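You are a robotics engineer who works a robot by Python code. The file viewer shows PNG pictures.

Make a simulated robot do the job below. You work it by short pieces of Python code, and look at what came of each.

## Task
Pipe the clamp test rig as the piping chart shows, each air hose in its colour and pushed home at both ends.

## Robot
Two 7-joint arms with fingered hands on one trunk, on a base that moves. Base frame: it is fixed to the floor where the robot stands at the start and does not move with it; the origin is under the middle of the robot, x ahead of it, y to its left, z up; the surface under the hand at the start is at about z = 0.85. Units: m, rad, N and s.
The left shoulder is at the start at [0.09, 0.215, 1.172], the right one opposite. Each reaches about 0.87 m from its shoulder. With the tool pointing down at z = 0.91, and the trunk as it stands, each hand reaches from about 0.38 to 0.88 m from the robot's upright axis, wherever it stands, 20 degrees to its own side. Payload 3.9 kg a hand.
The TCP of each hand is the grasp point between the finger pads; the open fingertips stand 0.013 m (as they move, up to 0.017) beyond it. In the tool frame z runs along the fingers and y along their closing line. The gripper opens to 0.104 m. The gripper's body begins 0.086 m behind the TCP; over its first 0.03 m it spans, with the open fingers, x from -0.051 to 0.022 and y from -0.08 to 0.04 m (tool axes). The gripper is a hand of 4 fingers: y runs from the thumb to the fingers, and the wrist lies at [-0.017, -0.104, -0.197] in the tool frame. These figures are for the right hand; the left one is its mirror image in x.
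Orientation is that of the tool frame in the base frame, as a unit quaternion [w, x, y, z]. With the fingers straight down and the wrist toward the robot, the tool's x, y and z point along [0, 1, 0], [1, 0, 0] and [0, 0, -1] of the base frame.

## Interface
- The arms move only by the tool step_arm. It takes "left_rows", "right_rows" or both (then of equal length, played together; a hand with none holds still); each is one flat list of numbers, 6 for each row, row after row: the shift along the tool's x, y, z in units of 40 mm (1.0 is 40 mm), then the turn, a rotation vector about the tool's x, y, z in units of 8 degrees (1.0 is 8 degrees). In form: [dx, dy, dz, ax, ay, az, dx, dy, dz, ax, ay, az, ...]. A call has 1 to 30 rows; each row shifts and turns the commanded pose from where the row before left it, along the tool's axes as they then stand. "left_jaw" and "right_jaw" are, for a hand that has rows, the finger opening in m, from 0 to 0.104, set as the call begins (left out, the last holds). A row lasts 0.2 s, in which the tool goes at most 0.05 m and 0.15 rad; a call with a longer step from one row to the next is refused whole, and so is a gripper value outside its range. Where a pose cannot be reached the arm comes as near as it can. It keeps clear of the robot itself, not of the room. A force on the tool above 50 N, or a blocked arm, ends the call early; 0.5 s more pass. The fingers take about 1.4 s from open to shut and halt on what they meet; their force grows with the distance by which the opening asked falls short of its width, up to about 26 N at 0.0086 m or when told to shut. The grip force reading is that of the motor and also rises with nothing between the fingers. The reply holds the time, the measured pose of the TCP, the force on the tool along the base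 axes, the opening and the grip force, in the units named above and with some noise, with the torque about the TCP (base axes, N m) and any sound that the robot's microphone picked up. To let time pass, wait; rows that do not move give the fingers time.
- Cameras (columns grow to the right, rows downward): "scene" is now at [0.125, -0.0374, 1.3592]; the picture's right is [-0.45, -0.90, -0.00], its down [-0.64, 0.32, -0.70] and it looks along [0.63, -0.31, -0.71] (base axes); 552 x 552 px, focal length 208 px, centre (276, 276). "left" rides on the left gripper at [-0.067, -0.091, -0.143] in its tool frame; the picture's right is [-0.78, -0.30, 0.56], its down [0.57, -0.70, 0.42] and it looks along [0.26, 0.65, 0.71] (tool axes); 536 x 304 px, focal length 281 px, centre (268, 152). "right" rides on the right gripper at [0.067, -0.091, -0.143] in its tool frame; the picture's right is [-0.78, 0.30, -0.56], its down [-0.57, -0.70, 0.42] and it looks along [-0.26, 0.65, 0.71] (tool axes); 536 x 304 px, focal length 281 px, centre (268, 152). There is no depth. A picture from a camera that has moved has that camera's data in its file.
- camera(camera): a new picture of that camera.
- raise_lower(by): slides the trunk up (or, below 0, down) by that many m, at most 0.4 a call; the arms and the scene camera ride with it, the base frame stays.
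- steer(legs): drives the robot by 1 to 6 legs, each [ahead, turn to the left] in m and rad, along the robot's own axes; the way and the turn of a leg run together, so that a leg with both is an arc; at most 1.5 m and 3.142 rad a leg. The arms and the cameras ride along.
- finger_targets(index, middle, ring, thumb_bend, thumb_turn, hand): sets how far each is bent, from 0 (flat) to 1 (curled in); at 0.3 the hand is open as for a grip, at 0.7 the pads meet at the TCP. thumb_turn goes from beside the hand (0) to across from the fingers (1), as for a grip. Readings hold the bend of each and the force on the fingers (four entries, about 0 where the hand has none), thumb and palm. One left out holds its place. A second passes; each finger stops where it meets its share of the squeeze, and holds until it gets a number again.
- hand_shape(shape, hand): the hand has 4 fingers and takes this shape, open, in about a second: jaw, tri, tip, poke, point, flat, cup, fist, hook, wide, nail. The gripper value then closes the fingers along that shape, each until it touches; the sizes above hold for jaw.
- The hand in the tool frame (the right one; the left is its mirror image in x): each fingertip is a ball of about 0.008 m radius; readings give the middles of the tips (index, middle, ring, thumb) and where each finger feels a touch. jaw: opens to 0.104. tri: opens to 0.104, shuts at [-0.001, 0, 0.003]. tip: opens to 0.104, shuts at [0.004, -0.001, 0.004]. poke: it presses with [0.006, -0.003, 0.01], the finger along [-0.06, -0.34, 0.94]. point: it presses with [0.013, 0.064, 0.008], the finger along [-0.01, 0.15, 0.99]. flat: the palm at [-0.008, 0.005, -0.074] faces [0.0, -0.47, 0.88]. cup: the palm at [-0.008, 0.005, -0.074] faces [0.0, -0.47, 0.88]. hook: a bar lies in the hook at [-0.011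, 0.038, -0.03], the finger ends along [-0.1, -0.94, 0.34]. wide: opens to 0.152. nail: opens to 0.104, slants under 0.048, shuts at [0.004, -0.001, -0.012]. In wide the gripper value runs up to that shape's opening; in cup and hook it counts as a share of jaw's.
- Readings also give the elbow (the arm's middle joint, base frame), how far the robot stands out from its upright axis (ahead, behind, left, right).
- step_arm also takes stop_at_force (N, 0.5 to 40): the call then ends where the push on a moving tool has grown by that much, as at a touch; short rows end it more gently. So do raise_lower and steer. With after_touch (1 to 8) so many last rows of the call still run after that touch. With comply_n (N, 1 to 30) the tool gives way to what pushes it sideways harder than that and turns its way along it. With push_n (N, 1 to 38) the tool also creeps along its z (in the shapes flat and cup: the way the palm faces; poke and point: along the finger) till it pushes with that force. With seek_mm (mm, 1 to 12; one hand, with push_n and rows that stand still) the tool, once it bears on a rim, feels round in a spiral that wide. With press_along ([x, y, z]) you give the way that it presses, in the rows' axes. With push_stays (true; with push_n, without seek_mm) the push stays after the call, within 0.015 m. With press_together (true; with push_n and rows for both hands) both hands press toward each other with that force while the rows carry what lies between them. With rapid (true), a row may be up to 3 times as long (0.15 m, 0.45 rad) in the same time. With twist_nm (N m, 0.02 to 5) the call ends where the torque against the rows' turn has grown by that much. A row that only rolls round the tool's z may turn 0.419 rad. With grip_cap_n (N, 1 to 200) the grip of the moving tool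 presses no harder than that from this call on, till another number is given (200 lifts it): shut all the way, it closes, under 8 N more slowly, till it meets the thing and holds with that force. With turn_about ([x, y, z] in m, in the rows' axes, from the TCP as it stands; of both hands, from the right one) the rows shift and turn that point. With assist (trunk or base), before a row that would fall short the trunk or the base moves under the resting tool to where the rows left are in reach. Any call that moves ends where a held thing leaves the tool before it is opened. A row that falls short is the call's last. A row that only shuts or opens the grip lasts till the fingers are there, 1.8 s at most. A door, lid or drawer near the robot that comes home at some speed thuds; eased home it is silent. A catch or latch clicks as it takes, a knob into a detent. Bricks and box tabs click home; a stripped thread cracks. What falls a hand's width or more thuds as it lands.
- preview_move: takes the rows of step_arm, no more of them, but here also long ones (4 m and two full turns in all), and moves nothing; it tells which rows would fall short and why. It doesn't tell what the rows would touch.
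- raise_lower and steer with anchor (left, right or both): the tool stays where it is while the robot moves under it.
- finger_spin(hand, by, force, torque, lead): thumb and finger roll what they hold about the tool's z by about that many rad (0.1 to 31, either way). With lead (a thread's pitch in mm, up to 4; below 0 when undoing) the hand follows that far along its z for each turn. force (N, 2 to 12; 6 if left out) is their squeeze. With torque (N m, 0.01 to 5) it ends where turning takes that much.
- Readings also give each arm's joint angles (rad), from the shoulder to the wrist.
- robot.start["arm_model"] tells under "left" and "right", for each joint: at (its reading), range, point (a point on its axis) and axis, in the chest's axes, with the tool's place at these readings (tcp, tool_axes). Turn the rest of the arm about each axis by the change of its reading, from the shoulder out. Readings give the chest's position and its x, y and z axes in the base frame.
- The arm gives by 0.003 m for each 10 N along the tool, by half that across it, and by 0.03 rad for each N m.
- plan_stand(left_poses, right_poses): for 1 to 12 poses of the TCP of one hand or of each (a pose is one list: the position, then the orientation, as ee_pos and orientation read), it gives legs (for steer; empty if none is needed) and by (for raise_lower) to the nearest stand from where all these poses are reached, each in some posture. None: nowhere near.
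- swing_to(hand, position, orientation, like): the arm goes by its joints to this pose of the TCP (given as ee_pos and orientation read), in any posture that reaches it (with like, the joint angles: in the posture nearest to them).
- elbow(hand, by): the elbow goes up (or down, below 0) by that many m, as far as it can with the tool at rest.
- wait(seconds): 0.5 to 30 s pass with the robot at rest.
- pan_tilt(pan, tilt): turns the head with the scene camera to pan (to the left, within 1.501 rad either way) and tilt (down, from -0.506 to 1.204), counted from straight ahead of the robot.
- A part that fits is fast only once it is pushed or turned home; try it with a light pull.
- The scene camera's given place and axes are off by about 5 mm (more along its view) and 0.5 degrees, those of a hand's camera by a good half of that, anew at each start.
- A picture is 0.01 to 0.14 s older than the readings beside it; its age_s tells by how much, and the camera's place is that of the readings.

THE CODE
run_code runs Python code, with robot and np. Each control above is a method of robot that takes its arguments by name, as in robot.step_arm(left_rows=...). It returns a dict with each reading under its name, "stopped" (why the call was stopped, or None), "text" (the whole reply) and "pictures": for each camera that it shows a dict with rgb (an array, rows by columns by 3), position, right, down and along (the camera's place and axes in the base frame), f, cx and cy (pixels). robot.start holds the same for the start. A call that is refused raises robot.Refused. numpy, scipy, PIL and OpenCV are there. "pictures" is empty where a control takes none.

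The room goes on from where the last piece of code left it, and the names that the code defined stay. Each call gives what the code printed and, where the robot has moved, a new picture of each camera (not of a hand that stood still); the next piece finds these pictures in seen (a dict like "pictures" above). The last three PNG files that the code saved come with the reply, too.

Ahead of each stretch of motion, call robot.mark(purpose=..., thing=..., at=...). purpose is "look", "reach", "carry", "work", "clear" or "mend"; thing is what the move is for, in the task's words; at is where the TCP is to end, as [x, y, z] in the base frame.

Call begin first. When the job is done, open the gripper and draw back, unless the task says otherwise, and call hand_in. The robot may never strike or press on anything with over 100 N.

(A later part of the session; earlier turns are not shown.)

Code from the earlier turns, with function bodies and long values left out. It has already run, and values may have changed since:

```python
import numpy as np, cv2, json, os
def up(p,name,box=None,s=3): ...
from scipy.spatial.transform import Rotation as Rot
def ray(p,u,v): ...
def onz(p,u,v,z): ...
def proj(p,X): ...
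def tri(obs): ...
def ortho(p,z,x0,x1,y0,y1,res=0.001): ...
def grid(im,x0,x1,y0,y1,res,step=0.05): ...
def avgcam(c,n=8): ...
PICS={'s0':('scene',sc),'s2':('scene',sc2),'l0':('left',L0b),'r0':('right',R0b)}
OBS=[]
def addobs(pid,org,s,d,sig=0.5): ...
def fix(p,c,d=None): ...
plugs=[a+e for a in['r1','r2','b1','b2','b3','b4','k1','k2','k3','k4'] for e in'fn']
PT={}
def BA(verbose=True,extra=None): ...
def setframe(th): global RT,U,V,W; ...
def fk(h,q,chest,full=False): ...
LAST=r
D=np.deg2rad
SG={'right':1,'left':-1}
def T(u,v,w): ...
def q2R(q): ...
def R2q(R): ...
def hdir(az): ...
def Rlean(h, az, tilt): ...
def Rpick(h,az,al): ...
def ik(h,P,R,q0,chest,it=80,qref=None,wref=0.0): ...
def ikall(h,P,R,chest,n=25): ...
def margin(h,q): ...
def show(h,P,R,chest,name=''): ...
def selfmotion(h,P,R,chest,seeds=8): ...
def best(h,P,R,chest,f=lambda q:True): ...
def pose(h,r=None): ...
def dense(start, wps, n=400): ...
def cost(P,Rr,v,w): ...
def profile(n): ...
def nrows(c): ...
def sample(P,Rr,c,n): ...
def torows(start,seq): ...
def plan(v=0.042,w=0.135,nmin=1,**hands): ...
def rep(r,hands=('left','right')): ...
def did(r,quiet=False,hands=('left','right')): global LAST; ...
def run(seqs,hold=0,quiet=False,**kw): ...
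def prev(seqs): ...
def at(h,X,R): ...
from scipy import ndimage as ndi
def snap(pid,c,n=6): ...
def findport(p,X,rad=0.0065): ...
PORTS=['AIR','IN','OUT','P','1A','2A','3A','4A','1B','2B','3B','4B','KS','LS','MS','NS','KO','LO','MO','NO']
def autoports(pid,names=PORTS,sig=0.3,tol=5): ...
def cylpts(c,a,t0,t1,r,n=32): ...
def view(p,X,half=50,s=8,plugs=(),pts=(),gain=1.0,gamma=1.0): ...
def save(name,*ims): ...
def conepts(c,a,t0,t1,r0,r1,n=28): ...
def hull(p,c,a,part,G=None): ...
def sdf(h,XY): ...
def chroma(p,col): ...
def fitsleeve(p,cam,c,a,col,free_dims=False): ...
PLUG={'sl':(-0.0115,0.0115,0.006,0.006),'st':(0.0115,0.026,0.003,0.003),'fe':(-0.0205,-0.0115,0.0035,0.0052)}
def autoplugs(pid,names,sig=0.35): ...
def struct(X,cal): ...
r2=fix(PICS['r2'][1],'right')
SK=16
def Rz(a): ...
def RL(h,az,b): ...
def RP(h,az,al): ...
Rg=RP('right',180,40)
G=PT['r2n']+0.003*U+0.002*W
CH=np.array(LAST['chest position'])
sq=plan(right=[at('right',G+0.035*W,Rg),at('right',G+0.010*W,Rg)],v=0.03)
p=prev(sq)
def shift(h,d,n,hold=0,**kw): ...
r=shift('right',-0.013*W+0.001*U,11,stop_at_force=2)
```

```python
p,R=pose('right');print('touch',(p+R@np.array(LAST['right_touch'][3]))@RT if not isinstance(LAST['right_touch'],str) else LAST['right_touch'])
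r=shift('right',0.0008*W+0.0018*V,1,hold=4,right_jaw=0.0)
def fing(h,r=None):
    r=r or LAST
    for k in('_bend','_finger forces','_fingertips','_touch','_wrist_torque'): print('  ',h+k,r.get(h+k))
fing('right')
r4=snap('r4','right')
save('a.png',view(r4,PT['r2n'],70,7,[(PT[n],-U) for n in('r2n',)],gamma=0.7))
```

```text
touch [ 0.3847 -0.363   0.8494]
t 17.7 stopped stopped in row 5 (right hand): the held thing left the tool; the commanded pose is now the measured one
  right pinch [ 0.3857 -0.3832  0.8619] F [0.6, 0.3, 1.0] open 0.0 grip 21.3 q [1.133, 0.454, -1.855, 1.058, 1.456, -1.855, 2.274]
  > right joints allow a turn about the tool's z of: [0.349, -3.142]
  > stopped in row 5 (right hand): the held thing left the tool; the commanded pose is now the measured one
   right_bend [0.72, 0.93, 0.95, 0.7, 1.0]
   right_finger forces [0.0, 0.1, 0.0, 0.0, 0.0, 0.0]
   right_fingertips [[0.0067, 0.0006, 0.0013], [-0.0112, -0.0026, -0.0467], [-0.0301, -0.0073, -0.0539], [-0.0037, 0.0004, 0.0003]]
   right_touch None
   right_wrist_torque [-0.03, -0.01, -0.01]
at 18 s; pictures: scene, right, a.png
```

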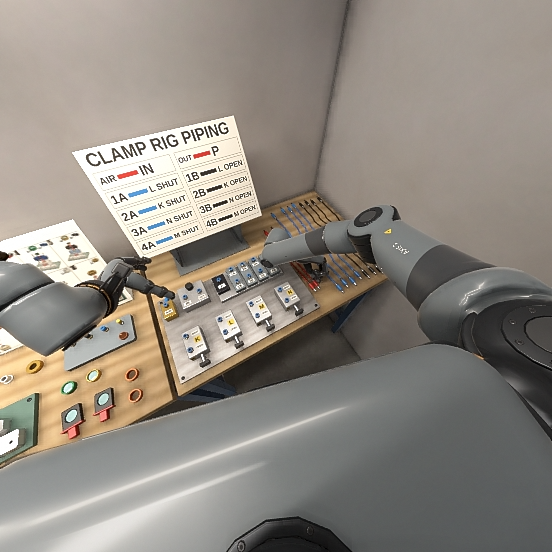

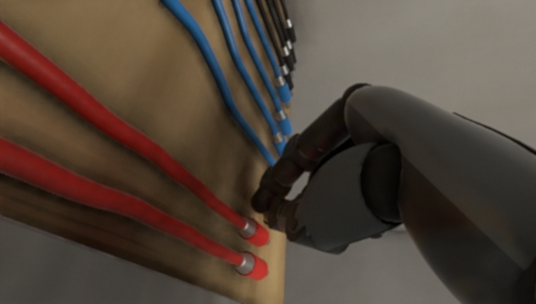

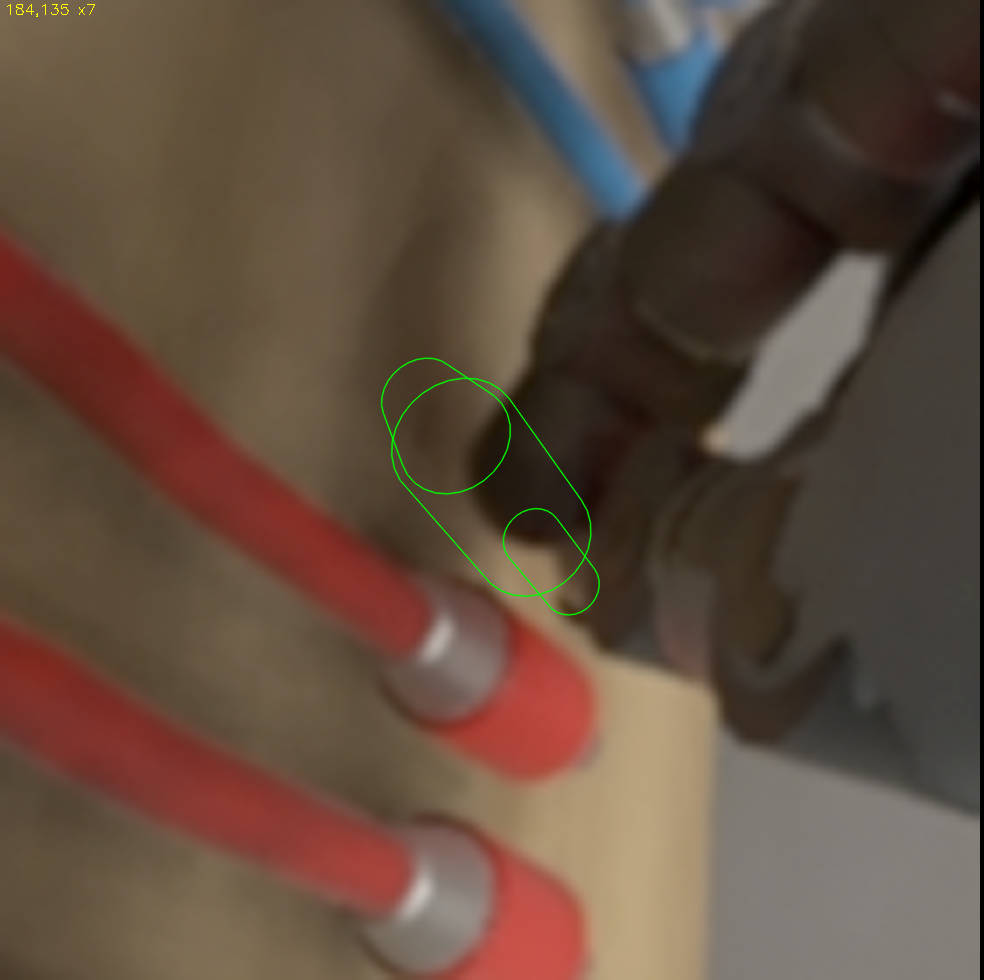

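```python
autoplugs('r3',['r2n'],0.5);autoplugs('r4',['r1n'],0.7)
BA(True,struct);print(PT['r2n']@RT,PT['tFR']@RT,PT['1A']@RT)
def struct2(X,cal): return np.r_[struct(X,cal),(X['b1n'][2]-0.8557)/0.0005]
s=BA(True,struct2);print(PT['r2n']@RT,PT['tFR']@RT,PT['1A']@RT,PT['KO']@RT,PT['sFR']@RT)
def tipsview(h,p,r,half=70,s=7,gamma=0.6):
    P,R=pose(h,r);tips=[P+R@np.array(t) for t in r[h+'_fingertips']]
    im=view(p,P,half,s,gamma=gamma);uv=proj(p,P);x0,y0=int(uv[0])-half,int(uv[1])-half
    for t in tips:
        q=(proj(p,t)-[x0,y0])*s;cv2.circle(im,(int(q[0]),int(q[1])),int(0.008*p['f']/((t-p['position'])@p['along'])*s),(0,255,0),1)
    return im
r4=fix(PICS['r4'][1],'right');l4=fix(avgcam('left'),'left')
save('a.png',tipsview('right',r4,LAST,90,6));save('b.png',tipsview('left',l4,LAST,130,4))
```

```text
r3 {'r2n': array([1.7, 2.9])}
r4 {'r1n': array([3.6, 7.3])}
s0 rms 0.23 []
s2 rms 0.25 []
l0 rms 0.16 []
r0 rms 0.27 []
l1 rms 0.1 []
r1 rms 0.1 []
r2 rms 0.14 []
l2 rms 0.18 []
r3 rms 0.04 []
r4 rms 1.71 [('r1n', array([-0.8, -2.3]))]
{'scene': array([-0.0053, -0.002 , -0.0011, -0.0162, -0.001 , -0.0021]), 'left': array([-0.0004,  0.0035,  0.004 ,  0.0018,  0.0047, -0.0007]), 'right': array([-0.002 , -0.0009,  0.0006,  0.0034,  0.0026, -0.0016])}
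[ 0.3837 -0.3837  0.8592] [ 0.2715 -0.6925  0.8513] [ 0.5691 -0.1069  0.9097]
s0 rms 0.23 []
s2 rms 0.27 []
l0 rms 0.16 []
r0 rms 0.27 []
l1 rms 0.1 []
r1 rms 0.09 []
r2 rms 0.13 []
l2 rms 0.18 []
r3 rms 0.09 []
r4 rms 1.48 [('r1n', array([-0.7, -2. ]))]
{'scene': array([-0.0053, -0.0004,  0.0007, -0.0163, -0.0012, -0.001 ]), 'left': array([ 0.0004,  0.0047,  0.0057,  0.0017,  0.0046, -0.0003]), 'right': array([-0.0051, -0.0003,  0.0018,  0.0029,  0.0042, -0.0018])}
[ 0.3836 -0.3832  0.8564] [ 0.2714 -0.6921  0.8483] [ 0.5691 -0.1067  0.9077] [0.3608 0.1114 0.9081] [ 0.3083 -0.3155  0.8613]
at 18 s; pictures: a.png, b.png
```

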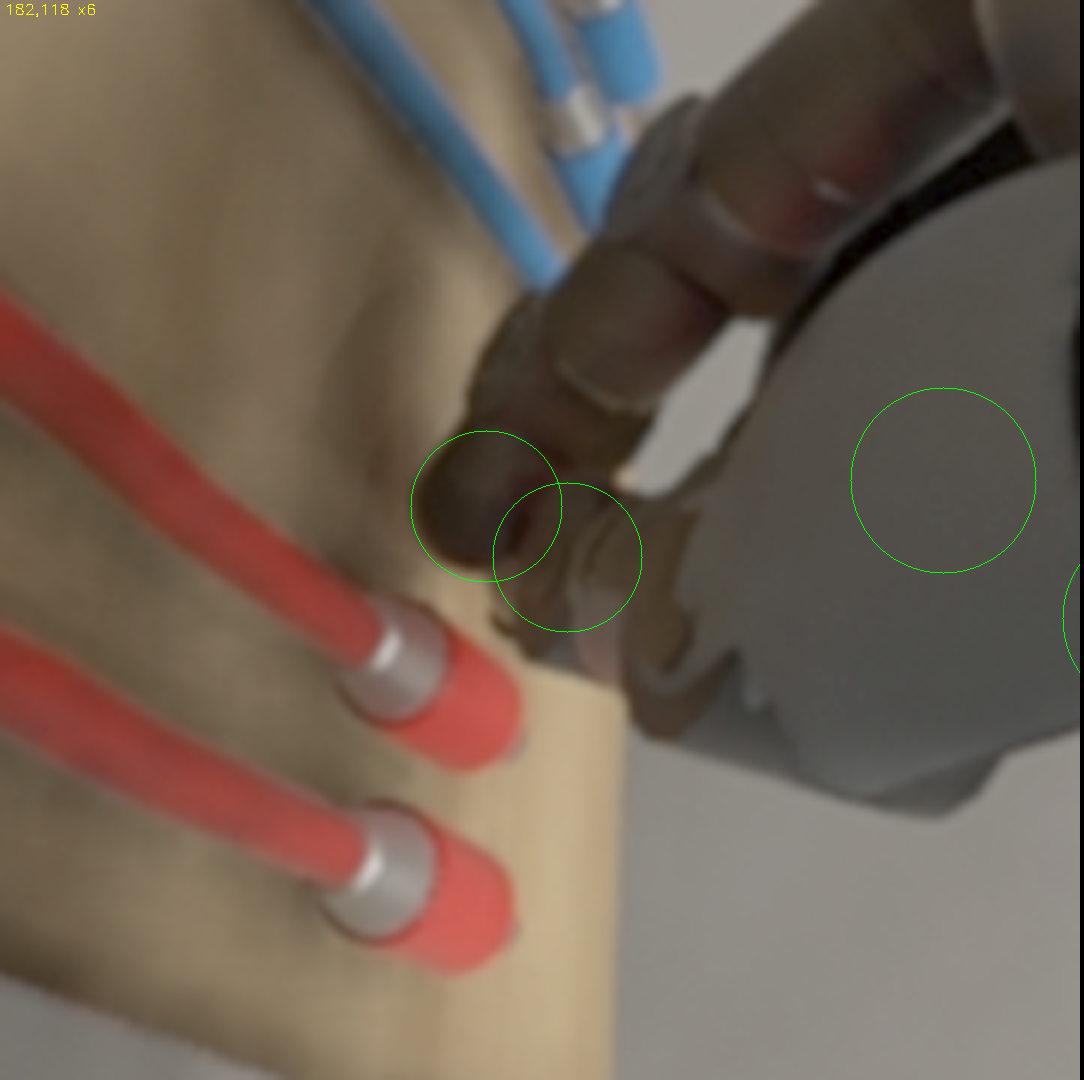

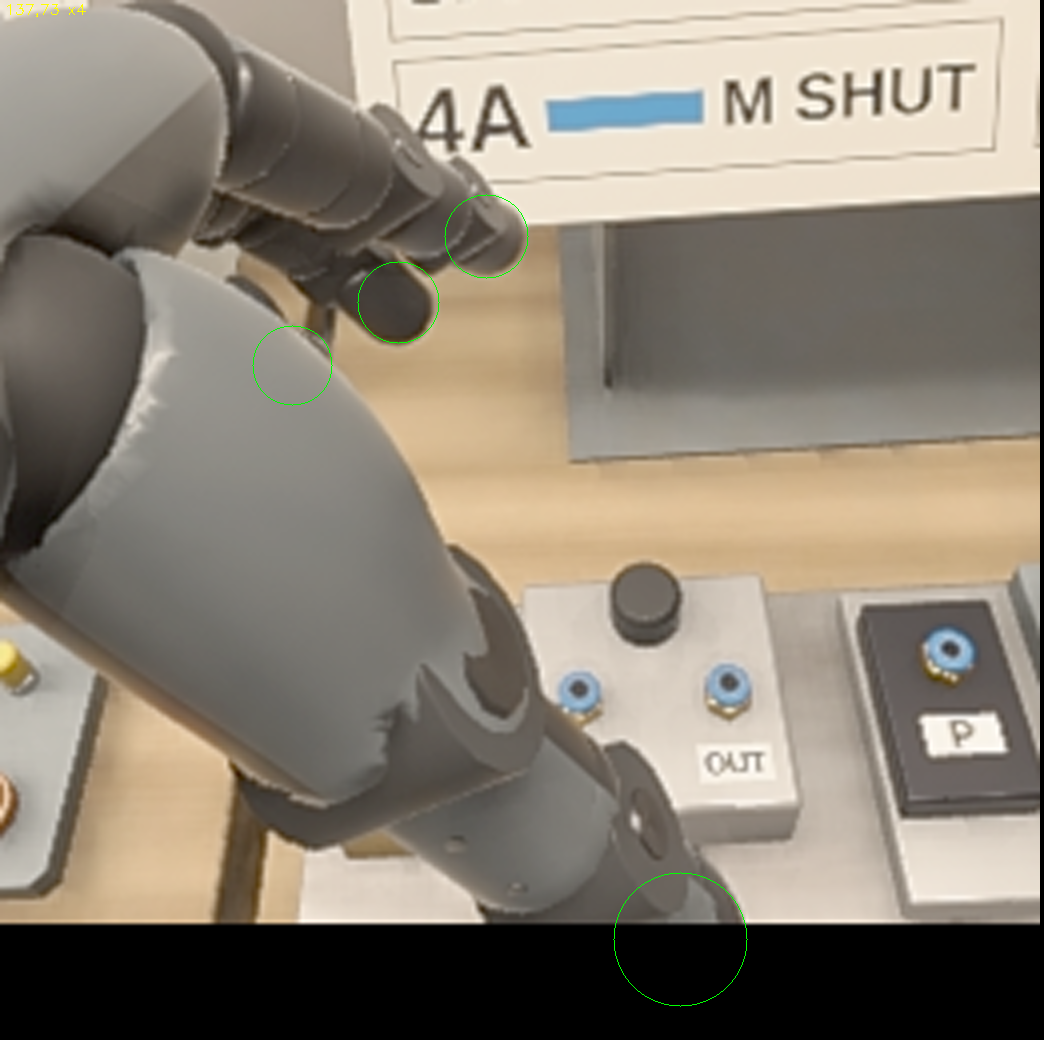

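```python
OBS[:]=[o for o in OBS if o[0]!='r4']
# fingertips as calibration marks (tool frame point, pixel)
TIPOBS=[]
def tipobs(h,p,r,i,u,v): 
    P,R=pose(h,r);TIPOBS.append((h,p,P+R@np.array(r[h+'_fingertips'][i]),np.array([u,v])))
tipobs('right',PICS['r4'][1],LAST,0,182+483/6,118+505/6)
lraw=avgcam('left');tipobs('left',lraw,LAST,0,157+490/4,73+238/4);tipobs('left',lraw,LAST,1,157+395/4,73+305/4)
def struct2(X,cal): 
    return np.concatenate([struct(X,cal),[(X['b1n'][2]-0.8557)/0.0005]]+[(proj(fix(p,h,cal[h]),Q)-uv)/0.8 for h,p,Q,uv in TIPOBS])
BA(True,struct2)
ZT=0.8495
robot.mark(purpose="mend",thing="red air hose",at=[0.575,-0.235,0.93])
def Rdown(h,az,roll=7):  # z down, tool y toward az, finger side a little lower
    y=hdir(az);z=-W;R=np.array([np.cross(y,z),y,z]).T
    return R@Rot.from_rotvec([D(roll),0,0]).as_matrix()
Rd=Rdown('right',-90);print(Rd.T@-W)
p,R=pose('right')
sq=plan(right=[(p+0.04*W,R),(T(0.485,-0.375,0.93),Rd)])
if 'every row' in prev(sq)['text']:
    run(sq,right_jaw=0.03)
    did(robot.hand_shape(shape='tri',hand='right'),hands=('right',));fing('right')
    r5=snap('r5','right')
    b=(0.33,0.75,-0.50,-0.27)
    def orthoT(p,z,u0,u1,v0,v1,res=0.0005):
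        us=np.arange(u1,u0,-res);vs=np.arange(v1,v0,-res);A,B=np.meshgrid(us,vs,indexing='ij')
        X=np.stack([A,B,np.full_like(A,z)],-1)@RT.T
        uv=proj(p,X).astype(np.float32);uv[(X-p['position'])@p['along']<0.01]=-10
        return grid(cv2.remap(np.ascontiguousarray(p['rgb']),uv[...,0]-0.5,uv[...,1]-0.5,cv2.INTER_CUBIC),u0,u1,v0,v1,res,0.02 if res<0.0006 else 0.05)
    save('a.png',orthoT(r5,ZT+0.003,*b),orthoT(fix(avgcam('scene'),'scene'),ZT+0.003,*b))
```

```text
s0 rms 0.23 []
s2 rms 0.26 []
l0 rms 0.22 []
r0 rms 0.29 []
l1 rms 0.22 []
r1 rms 0.16 []
r2 rms 0.16 []
l2 rms 0.21 []
r3 rms 0.1 []
{'scene': array([-0.0087,  0.0014, -0.0081, -0.0105, -0.0056, -0.0078]), 'left': array([-0.0129,  0.0033,  0.0046, -0.0022,  0.0082, -0.0129]), 'right': array([-0.0053,  0.0008, -0.0022,  0.012 ,  0.0074, -0.0022])}
[0.     0.1219 0.9925]
9 rows: every row is in reach
right fingertips at the last pose, as now bent (base frame): [[0.573, -0.234, 0.928], [0.556, -0.241, 0.976], [0.537, -0.243, 0.985], [0.562, -0.236, 0.93]]
t 20.0 stopped None
  right pinch [ 0.486  -0.3752  0.9264] F [0.7, -0.8, 1.1] open 0.028 grip 0.1 q [1.276, 0.932, -1.813, 1.74, 1.04, -1.358, 2.578]
  > right joints allow a turn about the tool's z of: [0.873, -6.283]
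  err right [-3.  -0.7  0.1] mm 0.26 deg
t 20.9 stopped None
  right pinch [ 0.4863 -0.3751  0.9259] F [-0.3, -0.7, -1.4] open 0.091 grip 0.0 q [1.274, 0.929, -1.813, 1.737, 1.042, -1.358, 2.578]
   right_bend [0.32, 0.34, 0.95, 0.36, 0.98]
   right_finger forces [0.0, 0.0, 0.1, 0.0, 0.0, 0.1]
   right_fingertips [[0.0119, 0.0586, 0.0034], [-0.0115, 0.0552, 0.0046], [-0.0301, -0.0073, -0.0539], [0.0009, -0.059, 0.0008]]
   right_touch None
   right_wrist_torque [0.01, -0.03, 0.01]
at 21 s; pictures: scene, right, a.png
```

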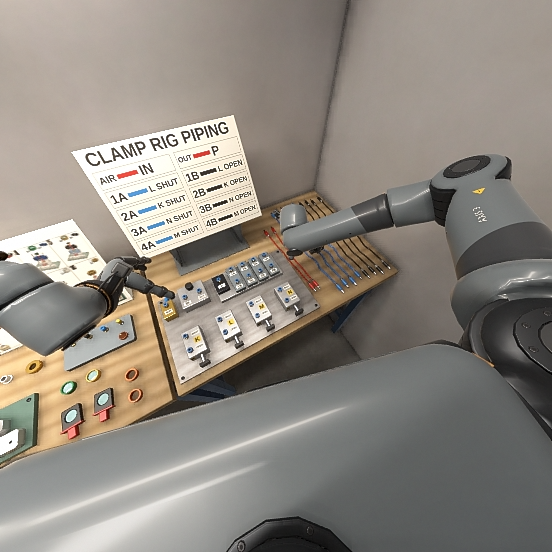

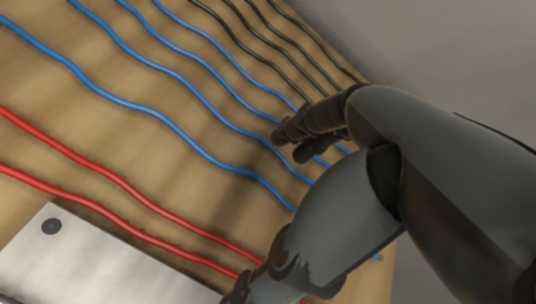

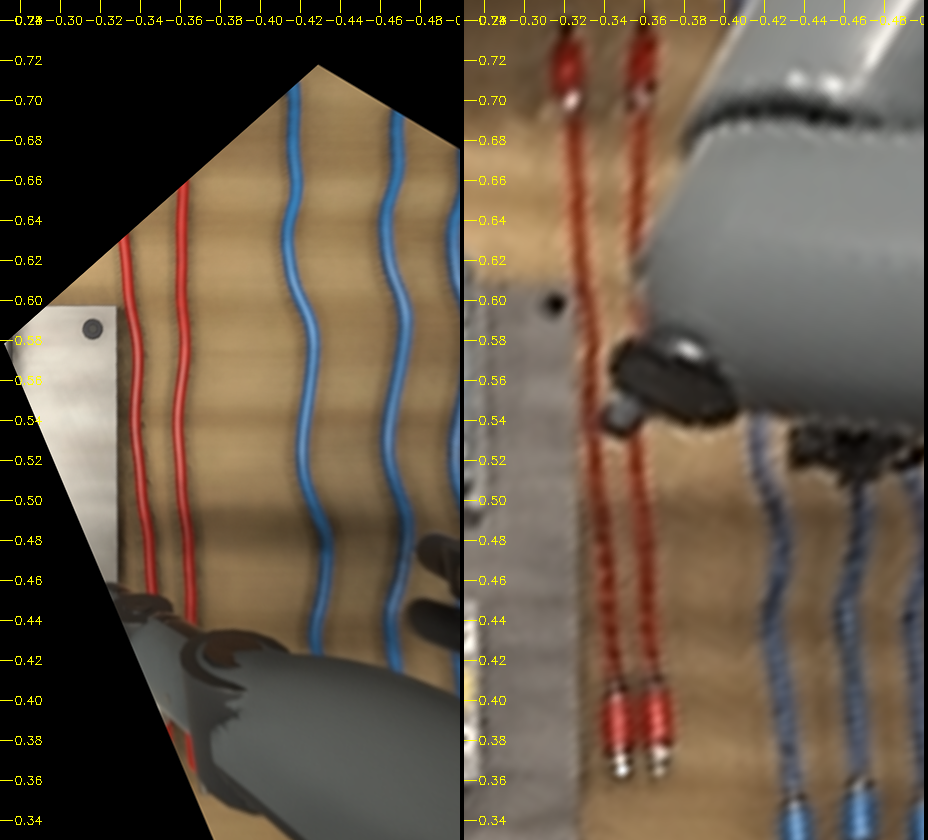

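```python
for i in(1,2): TIPOBS[i][3][0]-=20
BA(True,struct2)
r5=fix(PICS['r5'][1],'right')
def hosev(p,u,v0,v1,col,z=None):
    vs=np.arange(v0,v1,0.0002);X=np.array([T(u,v,z or ZT+0.003) for v in vs]);uv=proj(p,X)-0.5
    im=p['rgb'].astype(float);f=chroma(p,col) if col!='k' else -im.mean(2)
    g=ndi.map_coordinates(f,[uv[:,1],uv[:,0]],order=1);g=g-np.median(g);m=g>0.5*g.max();lab,n=ndi.label(m)
    return [round(float(vs[lab==i+1].mean()),4) for i in range(n) if (lab==i+1).sum()>10]
for u in(0.47,0.49,0.51,0.53,0.55): print(u,hosev(r5,u,-0.39,-0.33,'r'))
print(PT['sBR']@RT,PT['1A']@RT,PT['KO']@RT)
```

```text
s0 rms 0.23 []
s2 rms 0.27 []
l0 rms 0.16 []
r0 rms 0.27 []
l1 rms 0.1 []
r1 rms 0.1 []
r2 rms 0.12 []
l2 rms 0.17 []
r3 rms 0.19 []
{'scene': array([-0.0053, -0.0007,  0.0003, -0.0165, -0.0009, -0.0008]), 'left': array([0.0003, 0.0043, 0.0057, 0.0017, 0.0052, 0.    ]), 'right': array([-0.0045, -0.0001,  0.0016,  0.0027,  0.0041, -0.0016])}
0.47 [-0.3641, -0.3449]
0.49 [-0.3624, -0.3428]
0.51 [-0.3605, -0.3405]
0.53 [-0.3592, -0.3384]
0.55 [-0.3599, -0.3383]
[ 0.5848 -0.3153  0.8613] [ 0.5692 -0.107   0.9077] [0.3607 0.1114 0.9084]
at 21 s; pictures: none, as the robot has not moved
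```

```python
robot.mark(purpose="reach",thing="red air hose",at=[float(x) for x in T(0.52,-0.3665,0.863)])
G=T(0.52,-0.3665,0.867)
run(plan(right=[(G+0.03*W,Rd),(G,Rd)],v=0.025,nmin=6),right_jaw=0.019);fing('right')
r=did(robot.step_arm(right_rows=[0.]*6*3,push_n=3),hands=('right',));fing('right');print(pose('right')[0]@RT)
r6=snap('r6','right',3);save('a.png',view(r6,pose('right')[0],80,6,gamma=0.7))
```

```text
t 23.1 stopped None
  right pinch [ 0.5255 -0.365   0.8628] F [-0.4, 0.1, -0.9] open 0.0227 grip 8.0 q [1.194, 0.691, -1.826, 1.388, 1.052, -1.267, 2.52]
  > right joints allow a turn about the tool's z of: [0.873, -2.967]
  err right [ 1.5  1.  -0.5] mm 0.27 deg
   right_bend [0.66, 0.64, 0.96, 0.62, 1.0]
   right_finger forces [0.1, 0.1, 0.1, 0.0, 0.0, 0.0]
   right_fingertips [[0.0075, 0.015, 0.003], [-0.0113, 0.0171, 0.0026], [-0.0299, -0.0071, -0.0547], [0.0014, -0.0157, 0.0008]]
   right_touch None
   right_wrist_torque [0.02, 0.06, 0.0]
t 23.9 stopped None
  right pinch [ 0.5269 -0.364   0.8609] F [0.8, -0.5, 1.9] open 0.0189 grip 0.1 q [1.189, 0.681, -1.826, 1.374, 1.051, -1.262, 2.519]
  > right joints allow a turn about the tool's z of: [0.873, -2.793]
   right_bend [0.63, 0.62, 0.95, 0.63, 1.0]
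   right_finger forces [1.4, 0.0, 0.0, 0.0, 0.0, 0.0]
   right_fingertips [[0.0078, 0.0174, 0.0043], [-0.0102, 0.0171, 0.0039], [-0.0305, -0.0073, -0.0532], [0.0008, -0.0177, 0.0021]]
   right_touch [[0.0133, 0.0173, 0.0131], None, None, None]
   right_wrist_torque [-0.02, -0.05, -0.01]
[ 0.5229 -0.3645  0.8646]
at 24 s; pictures: scene, right, a.png
```

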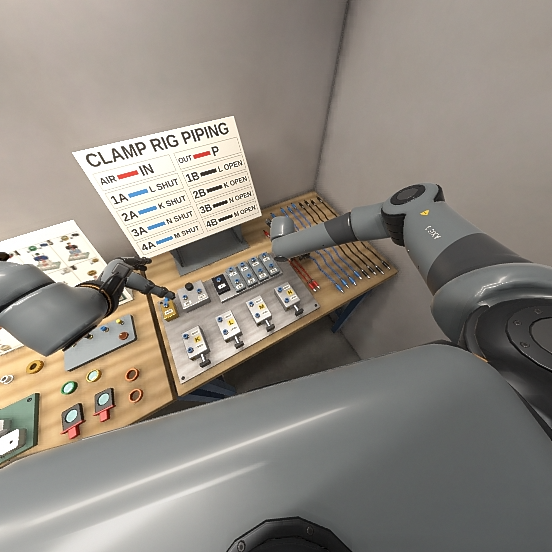

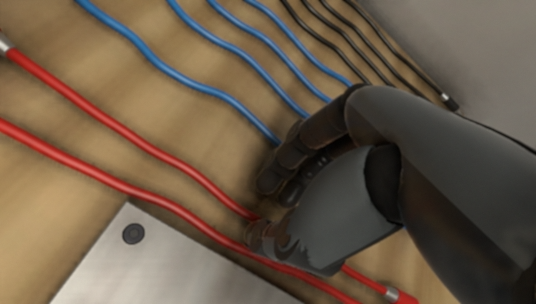

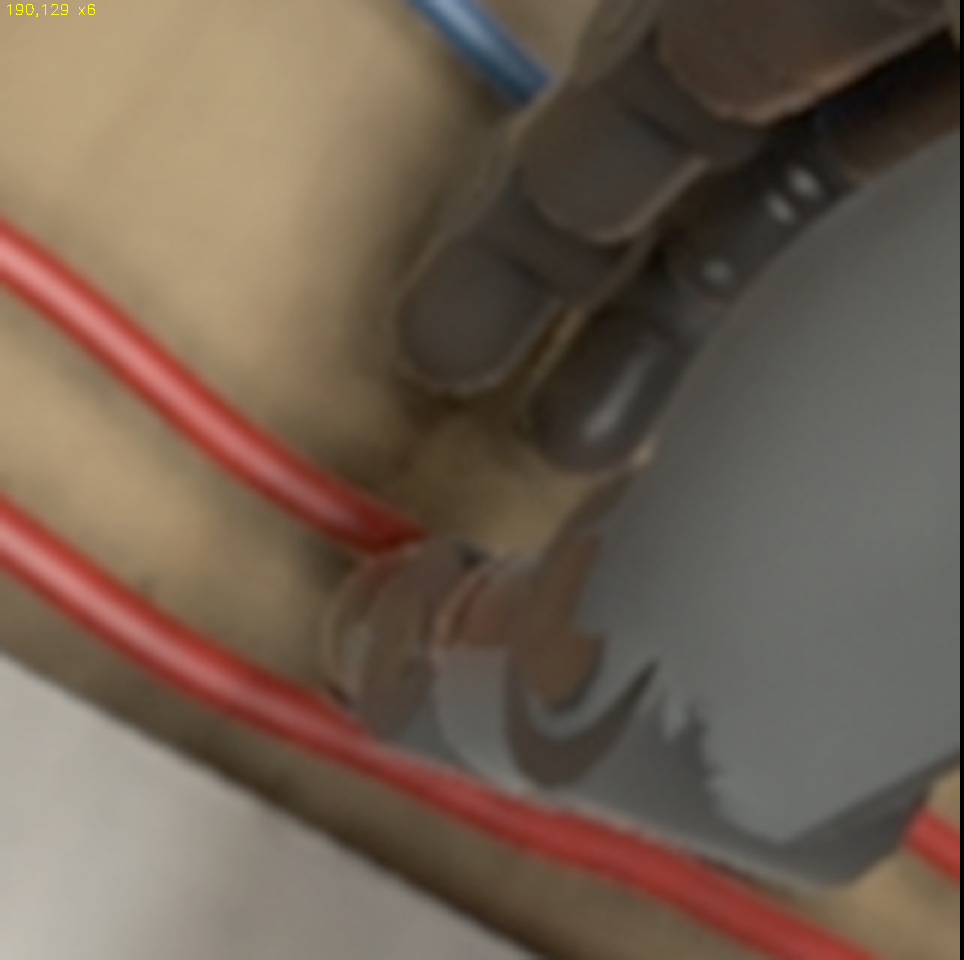

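```python
r=did(robot.step_arm(right_rows=[0,0.01,0,-7/8/2,0,0]*2+[0.]*6*2,push_n=3),hands=('right',));fing('right');print(pose('right')[0]@RT)
r=did(robot.step_arm(right_rows=[0.]*6*3,push_n=3,right_jaw=0.0,grip_cap_n=8),hands=('right',));fing('right');print(pose('right')[0]@RT)
r6=snap('r6','right',3);save('a.png',view(r6,pose('right')[0],80,6,gamma=0.7))
```

```text
t 25.1 stopped None
  right pinch [ 0.5256 -0.3664  0.86  ] F [0.5, 0.2, 1.6] open 0.0184 grip 0.1 q [1.192, 0.614, -1.866, 1.34, 0.995, -1.349, 2.585]
  > right joints allow a turn about the tool's z of: [0.873, -2.967]
   right_bend [0.62, 0.62, 0.95, 0.63, 1.0]
   right_finger forces [0.4, 0.0, 0.0, 0.0, 1.3, 0.0]
   right_fingertips [[0.0082, 0.0182, 0.0036], [-0.0102, 0.0171, 0.0039], [-0.0305, -0.0073, -0.0532], [-0.0007, -0.0189, 0.0029]]
   right_touch [[0.0135, 0.018, 0.0129], None, None, [0.0043, -0.0218, 0.0129]]
   right_wrist_torque [0.06, -0.01, -0.01]
[ 0.5216 -0.3664  0.8637]
t 26.6 stopped None
  right pinch [ 0.5243 -0.3659  0.8608] F [0.1, -1.6, 3.7] open 0.0 grip 7.9 q [1.192, 0.616, -1.866, 1.344, 0.995, -1.351, 2.585]
  > right joints allow a turn about the tool's z of: [0.873, -2.967]
   right_bend [0.69, 0.71, 0.97, 0.7, 1.0]
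   right_finger forces [0.0, 0.0, 0.1, 0.0, 0.0, 0.0]
   right_fingertips [[0.0071, 0.0037, 0.0046], [-0.011, 0.0033, 0.0053], [-0.0299, -0.007, -0.0568], [-0.0001, -0.009, 0.0042]]
   right_touch None
   right_wrist_torque [-0.01, 0.0, 0.0]
[ 0.5203 -0.3658  0.8645]
at 27 s; pictures: scene, right, a.png
```

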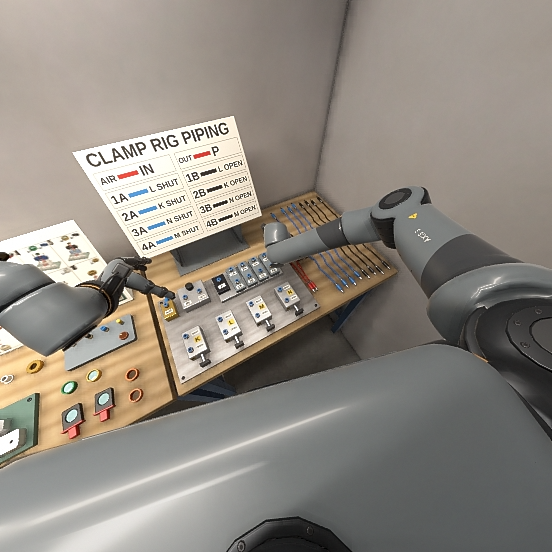

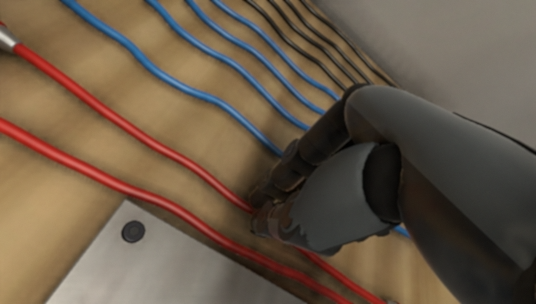

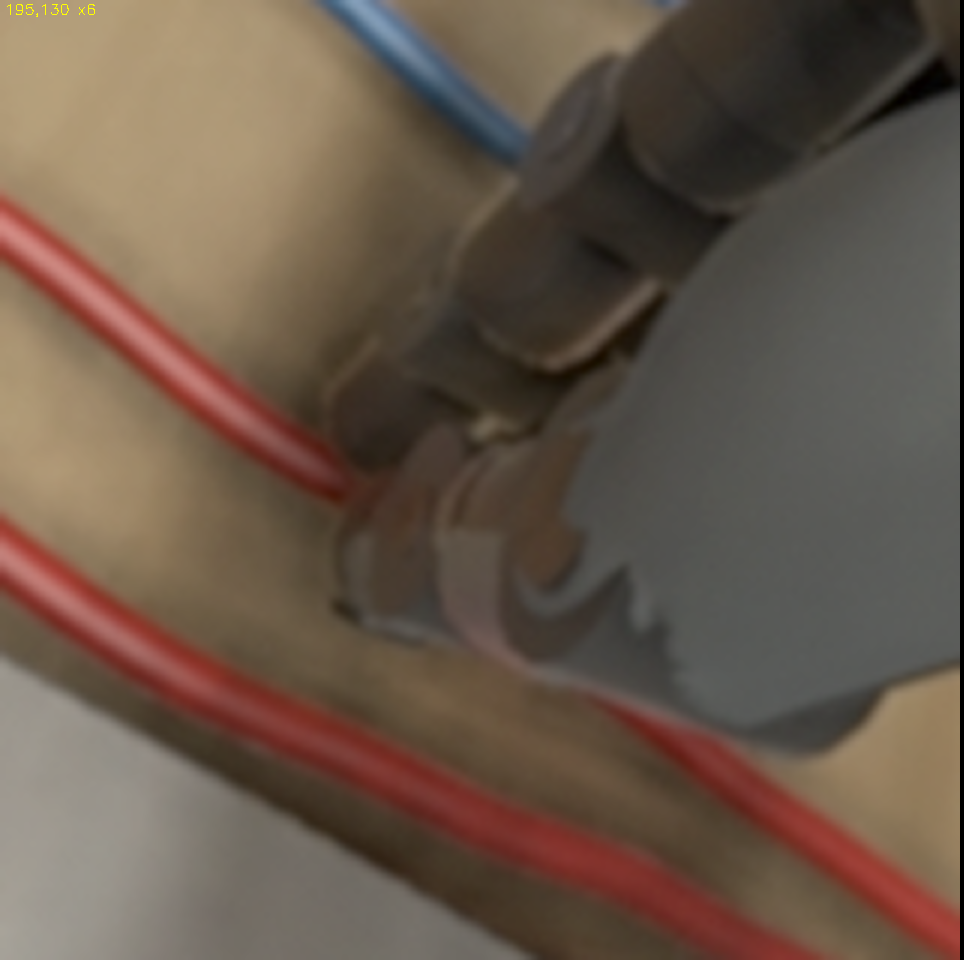

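```python
robot.mark(purpose="carry",thing="red air hose",at=[float(x) for x in T(0.52,-0.366,0.895)])
r=shift('right',0.03*W,4);fing('right')
r6=snap('r6','right',3);save('a.png',view(r6,pose('right')[0],80,6,gamma=0.7))
```

```text
t 27.9 stopped None
  right pinch [ 0.5265 -0.367   0.8895] F [0.0, 0.2, 0.2] open 0.0 grip 7.5 q [1.229, 0.682, -1.836, 1.442, 1.002, -1.4, 2.583]
  > right joints allow a turn about the tool's z of: [1.047, -3.316]
   right_bend [0.69, 0.71, 1.0, 0.7, 1.0]
   right_finger forces [0.1, 0.0, 0.1, 0.1, 0.0, 0.0]
   right_fingertips [[0.0071, 0.0037, 0.0046], [-0.011, 0.004, 0.0043], [-0.0305, -0.0051, -0.0649], [-0.0001, -0.009, 0.0042]]
   right_touch None
   right_wrist_torque [0.01, 0.02, 0.01]
at 28 s; pictures: scene, right, a.png
```

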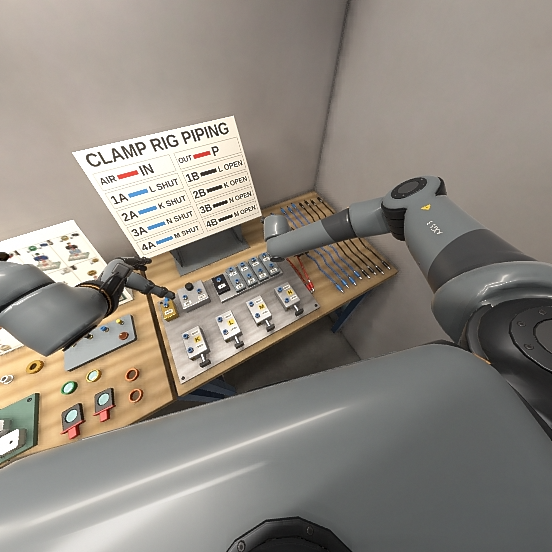

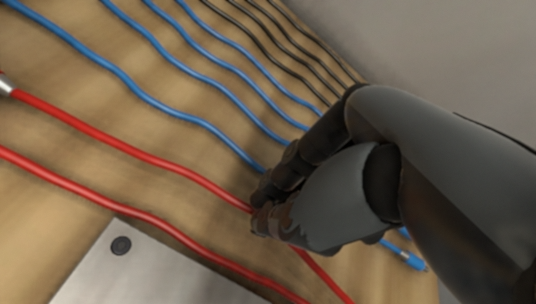

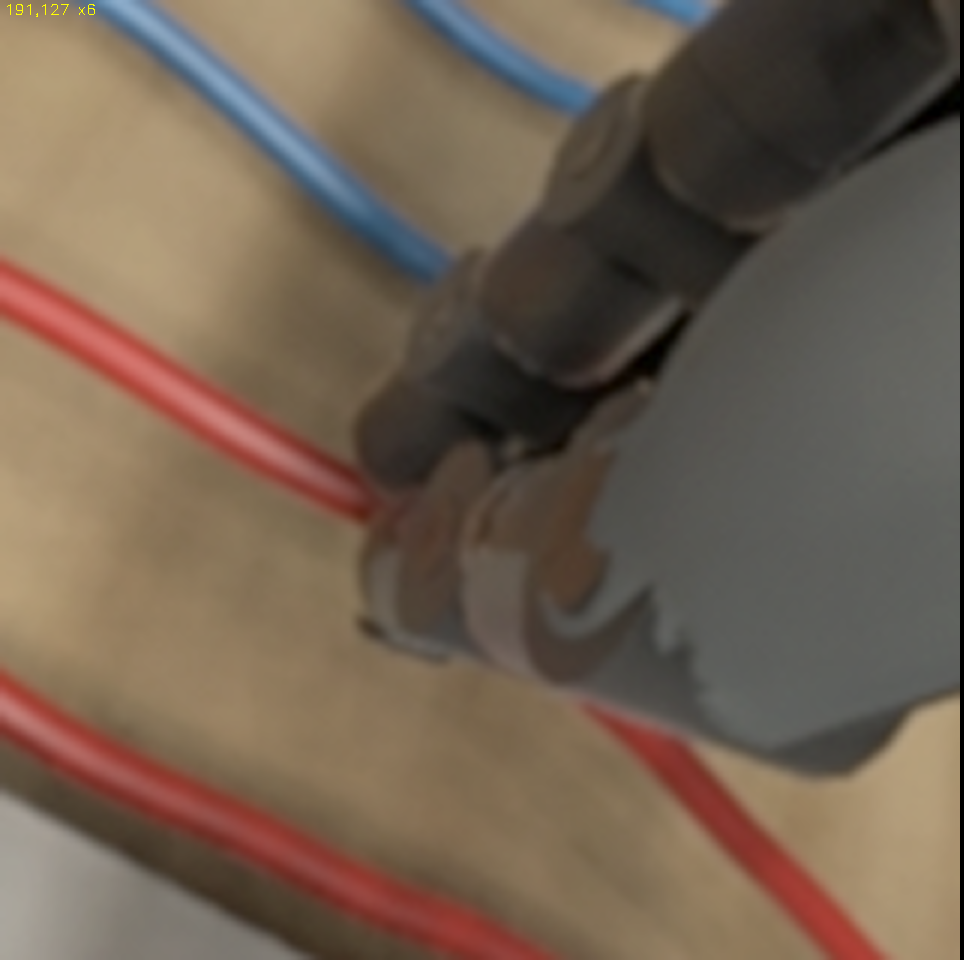

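```python
p,R=pose('right')
robot.mark(purpose="carry",thing="red air hose",at=[float(x) for x in T(0.50,-0.37,1.14)])
sq=plan(right=[(T(0.53,-0.37,1.0),R),(T(0.50,-0.37,1.14),Rdown('right',-60,0))],v=0.03)
if 'every row' in prev(sq)['text']:
    run(sq);fing('right')
    s6=fix(avgcam('scene',3),'scene')
    save('a.png',view(s6,pose('right')[0]-0.08*W,90,6))
```

```text
11 rows: every row is in reach
right fingertips at the last pose, as now bent (base frame): [[0.587, -0.224, 1.135], [0.574, -0.237, 1.136], [0.554, -0.244, 1.205], [0.572, -0.22, 1.136]]
t 30.6 stopped None
  right pinch [ 0.5033 -0.3675  1.1354] F [-0.4, -0.7, 0.0] open 0.0 grip 7.6 q [1.588, 1.265, -1.712, 2.124, 1.031, -1.456, 2.068]
  > right joints allow a turn about the tool's z of: [1.222, -4.538]
  err right [-0.2  0.5 -0.9] mm 0.16 deg
   right_bend [0.71, 0.71, 1.0, 0.7, 1.0]
   right_finger forces [0.0, 0.0, 0.0, 0.1, 0.0, 0.0]
   right_fingertips [[0.0068, 0.0047, 0.0037], [-0.0117, 0.0029, 0.0023], [-0.0295, -0.0046, -0.064], [0.0, -0.0034, 0.002]]
   right_touch None
   right_wrist_torque [0.02, 0.01, 0.05]
at 31 s; pictures: scene, right, a.png
```

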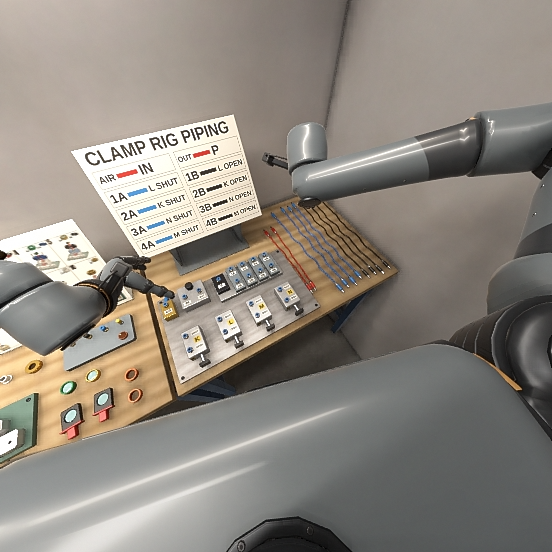

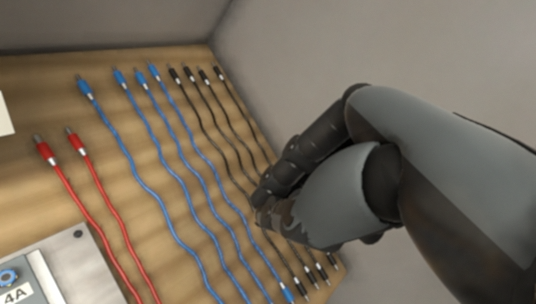

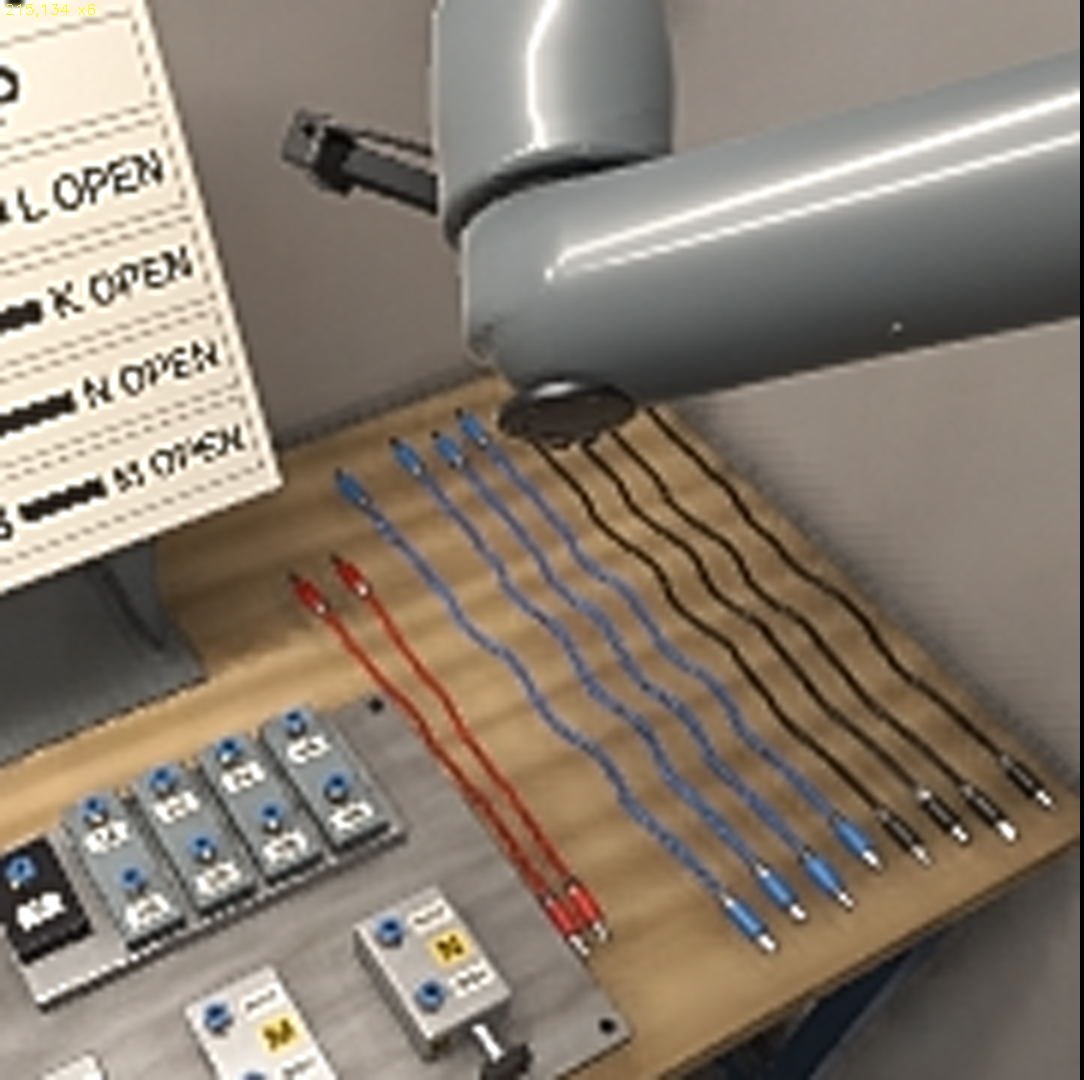

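```python
r7=snap('r7','right');s7=snap('s7','scene')
autoports('s7',sig=0.4,tol=2.5);autoports('r7')
b=(0.33,0.75,-0.46,-0.27)
save('a.png',orthoT(r7,ZT+0.004,*b),orthoT(s7,ZT+0.005,*b))
for u in(0.47,0.49,0.51,0.53,0.55): print(u,hosev(r7,u,-0.39,-0.33,'r'))
print(onz(s7,215+564/6,134+916/6,0.8557)@RT,onz(s7,215+587/6,134+905/6,0.8557)@RT)
```

```text
s7 {}
r7 {}
0.47 [-0.3593]
0.49 [-0.3599, -0.3396]
0.51 [-0.3597, -0.3382]
0.53 [-0.3595, -0.3369]
0.55 [-0.361, -0.337]
[ 0.3833 -0.3377  0.8557] [ 0.3828 -0.3548  0.8557]
at 33 s; pictures: a.png
```

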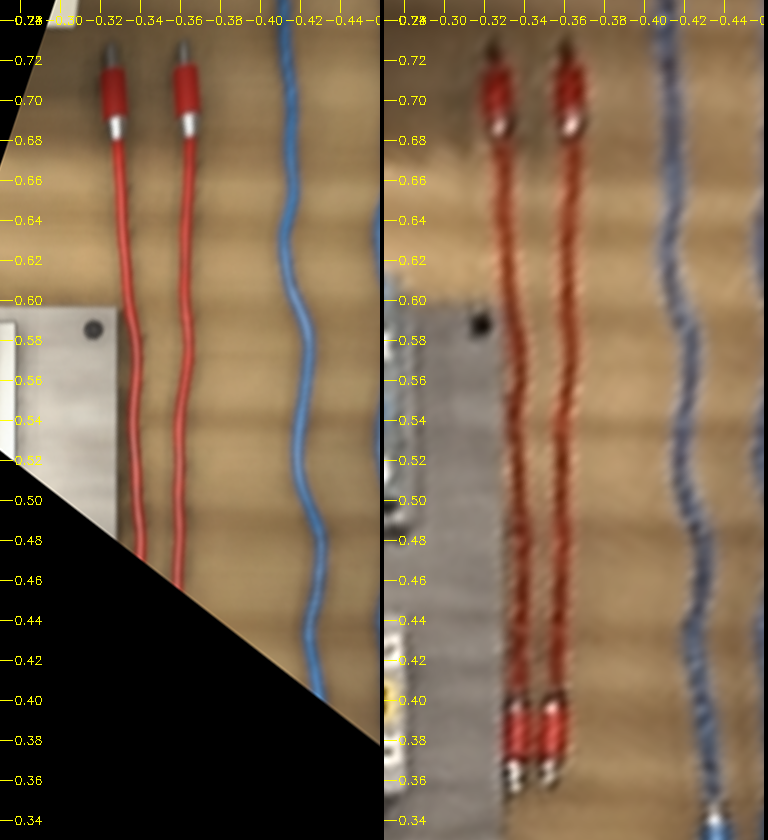

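```python
def settle(h,P,R,tol=0.0008,**kw):
    p,Rn=pose(h)
    if np.linalg.norm(p-P)>tol: return run({h:[(P,R)]},**kw)
robot.mark(purpose="mend",thing="red air hose",at=[float(x) for x in T(0.384,-0.392,0.865)])
Rd=Rdown('right',-90,0)
G=T(0.50,-0.367,0.8655)
sq=plan(right=[(G+0.06*W,Rd),(G+0.005*W,Rd)],v=0.04)
if 'every row' in prev(sq)['text']:
    run(sq,right_jaw=0.02);fing('right')
    run(plan(right=[(G,Rd),(T(0.46,-0.380,0.8655),Rd),(T(0.386,-0.393,0.8655),Rd)],v=0.012),stop_at_force=4);fing('right');print(pose('right')[0]@RT)
    r6=snap('r6','right',3);save('a.png',view(r6,pose('right')[0],80,6,gamma=0.7))
```

```text
9 rows: every row is in reach
right fingertips at the last pose, as now bent (base frame): [[0.586, -0.226, 0.867], [0.568, -0.23, 0.868], [0.548, -0.227, 0.935], [0.577, -0.22, 0.869]]
t 35.2 stopped None
  right pinch [ 0.5034 -0.3679  0.8658] F [0.6, -0.7, -0.1] open 0.0199 grip 0.1 q [1.182, 0.696, -1.852, 1.473, 0.951, -1.391, 2.616]
  > right joints allow a turn about the tool's z of: [1.222, -3.316]
  err right [-0.6 -0.9 -1. ] mm 0.47 deg
   right_bend [0.62, 0.62, 0.95, 0.62, 1.0]
   right_finger forces [0.1, 0.0, 0.0, 0.0, 0.0, 0.0]
   right_fingertips [[0.0079, 0.018, 0.0038], [-0.0108, 0.0175, 0.0032], [-0.0301, -0.0067, -0.0538], [0.0007, -0.0185, 0.0028]]
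   right_touch None
   right_wrist_torque [0.04, 0.0, 0.02]
t 40.6 stopped None
  right pinch [ 0.3916 -0.392   0.8632] F [1.6, 0.1, 3.9] open 0.0184 grip 0.1 q [1.131, 0.988, -1.951, 1.892, 0.764, -1.401, 2.824]
  > right joints allow a turn about the tool's z of: [0.873, -1.745]
  err right [1.6 1.  1.4] mm 0.63 deg
   right_bend [0.62, 0.62, 0.95, 0.64, 1.0]
   right_finger forces [0.0, 0.1, 0.1, 0.0, 0.0, 0.0]
   right_fingertips [[0.0079, 0.018, 0.0038], [-0.0108, 0.0175, 0.0032], [-0.0301, -0.0067, -0.0538], [0.0012, -0.0182, 0.0028]]
   right_touch None
   right_wrist_torque [0.06, 0.01, -0.02]
[ 0.3876 -0.392   0.8669]
at 41 s; pictures: scene, right, a.png
```

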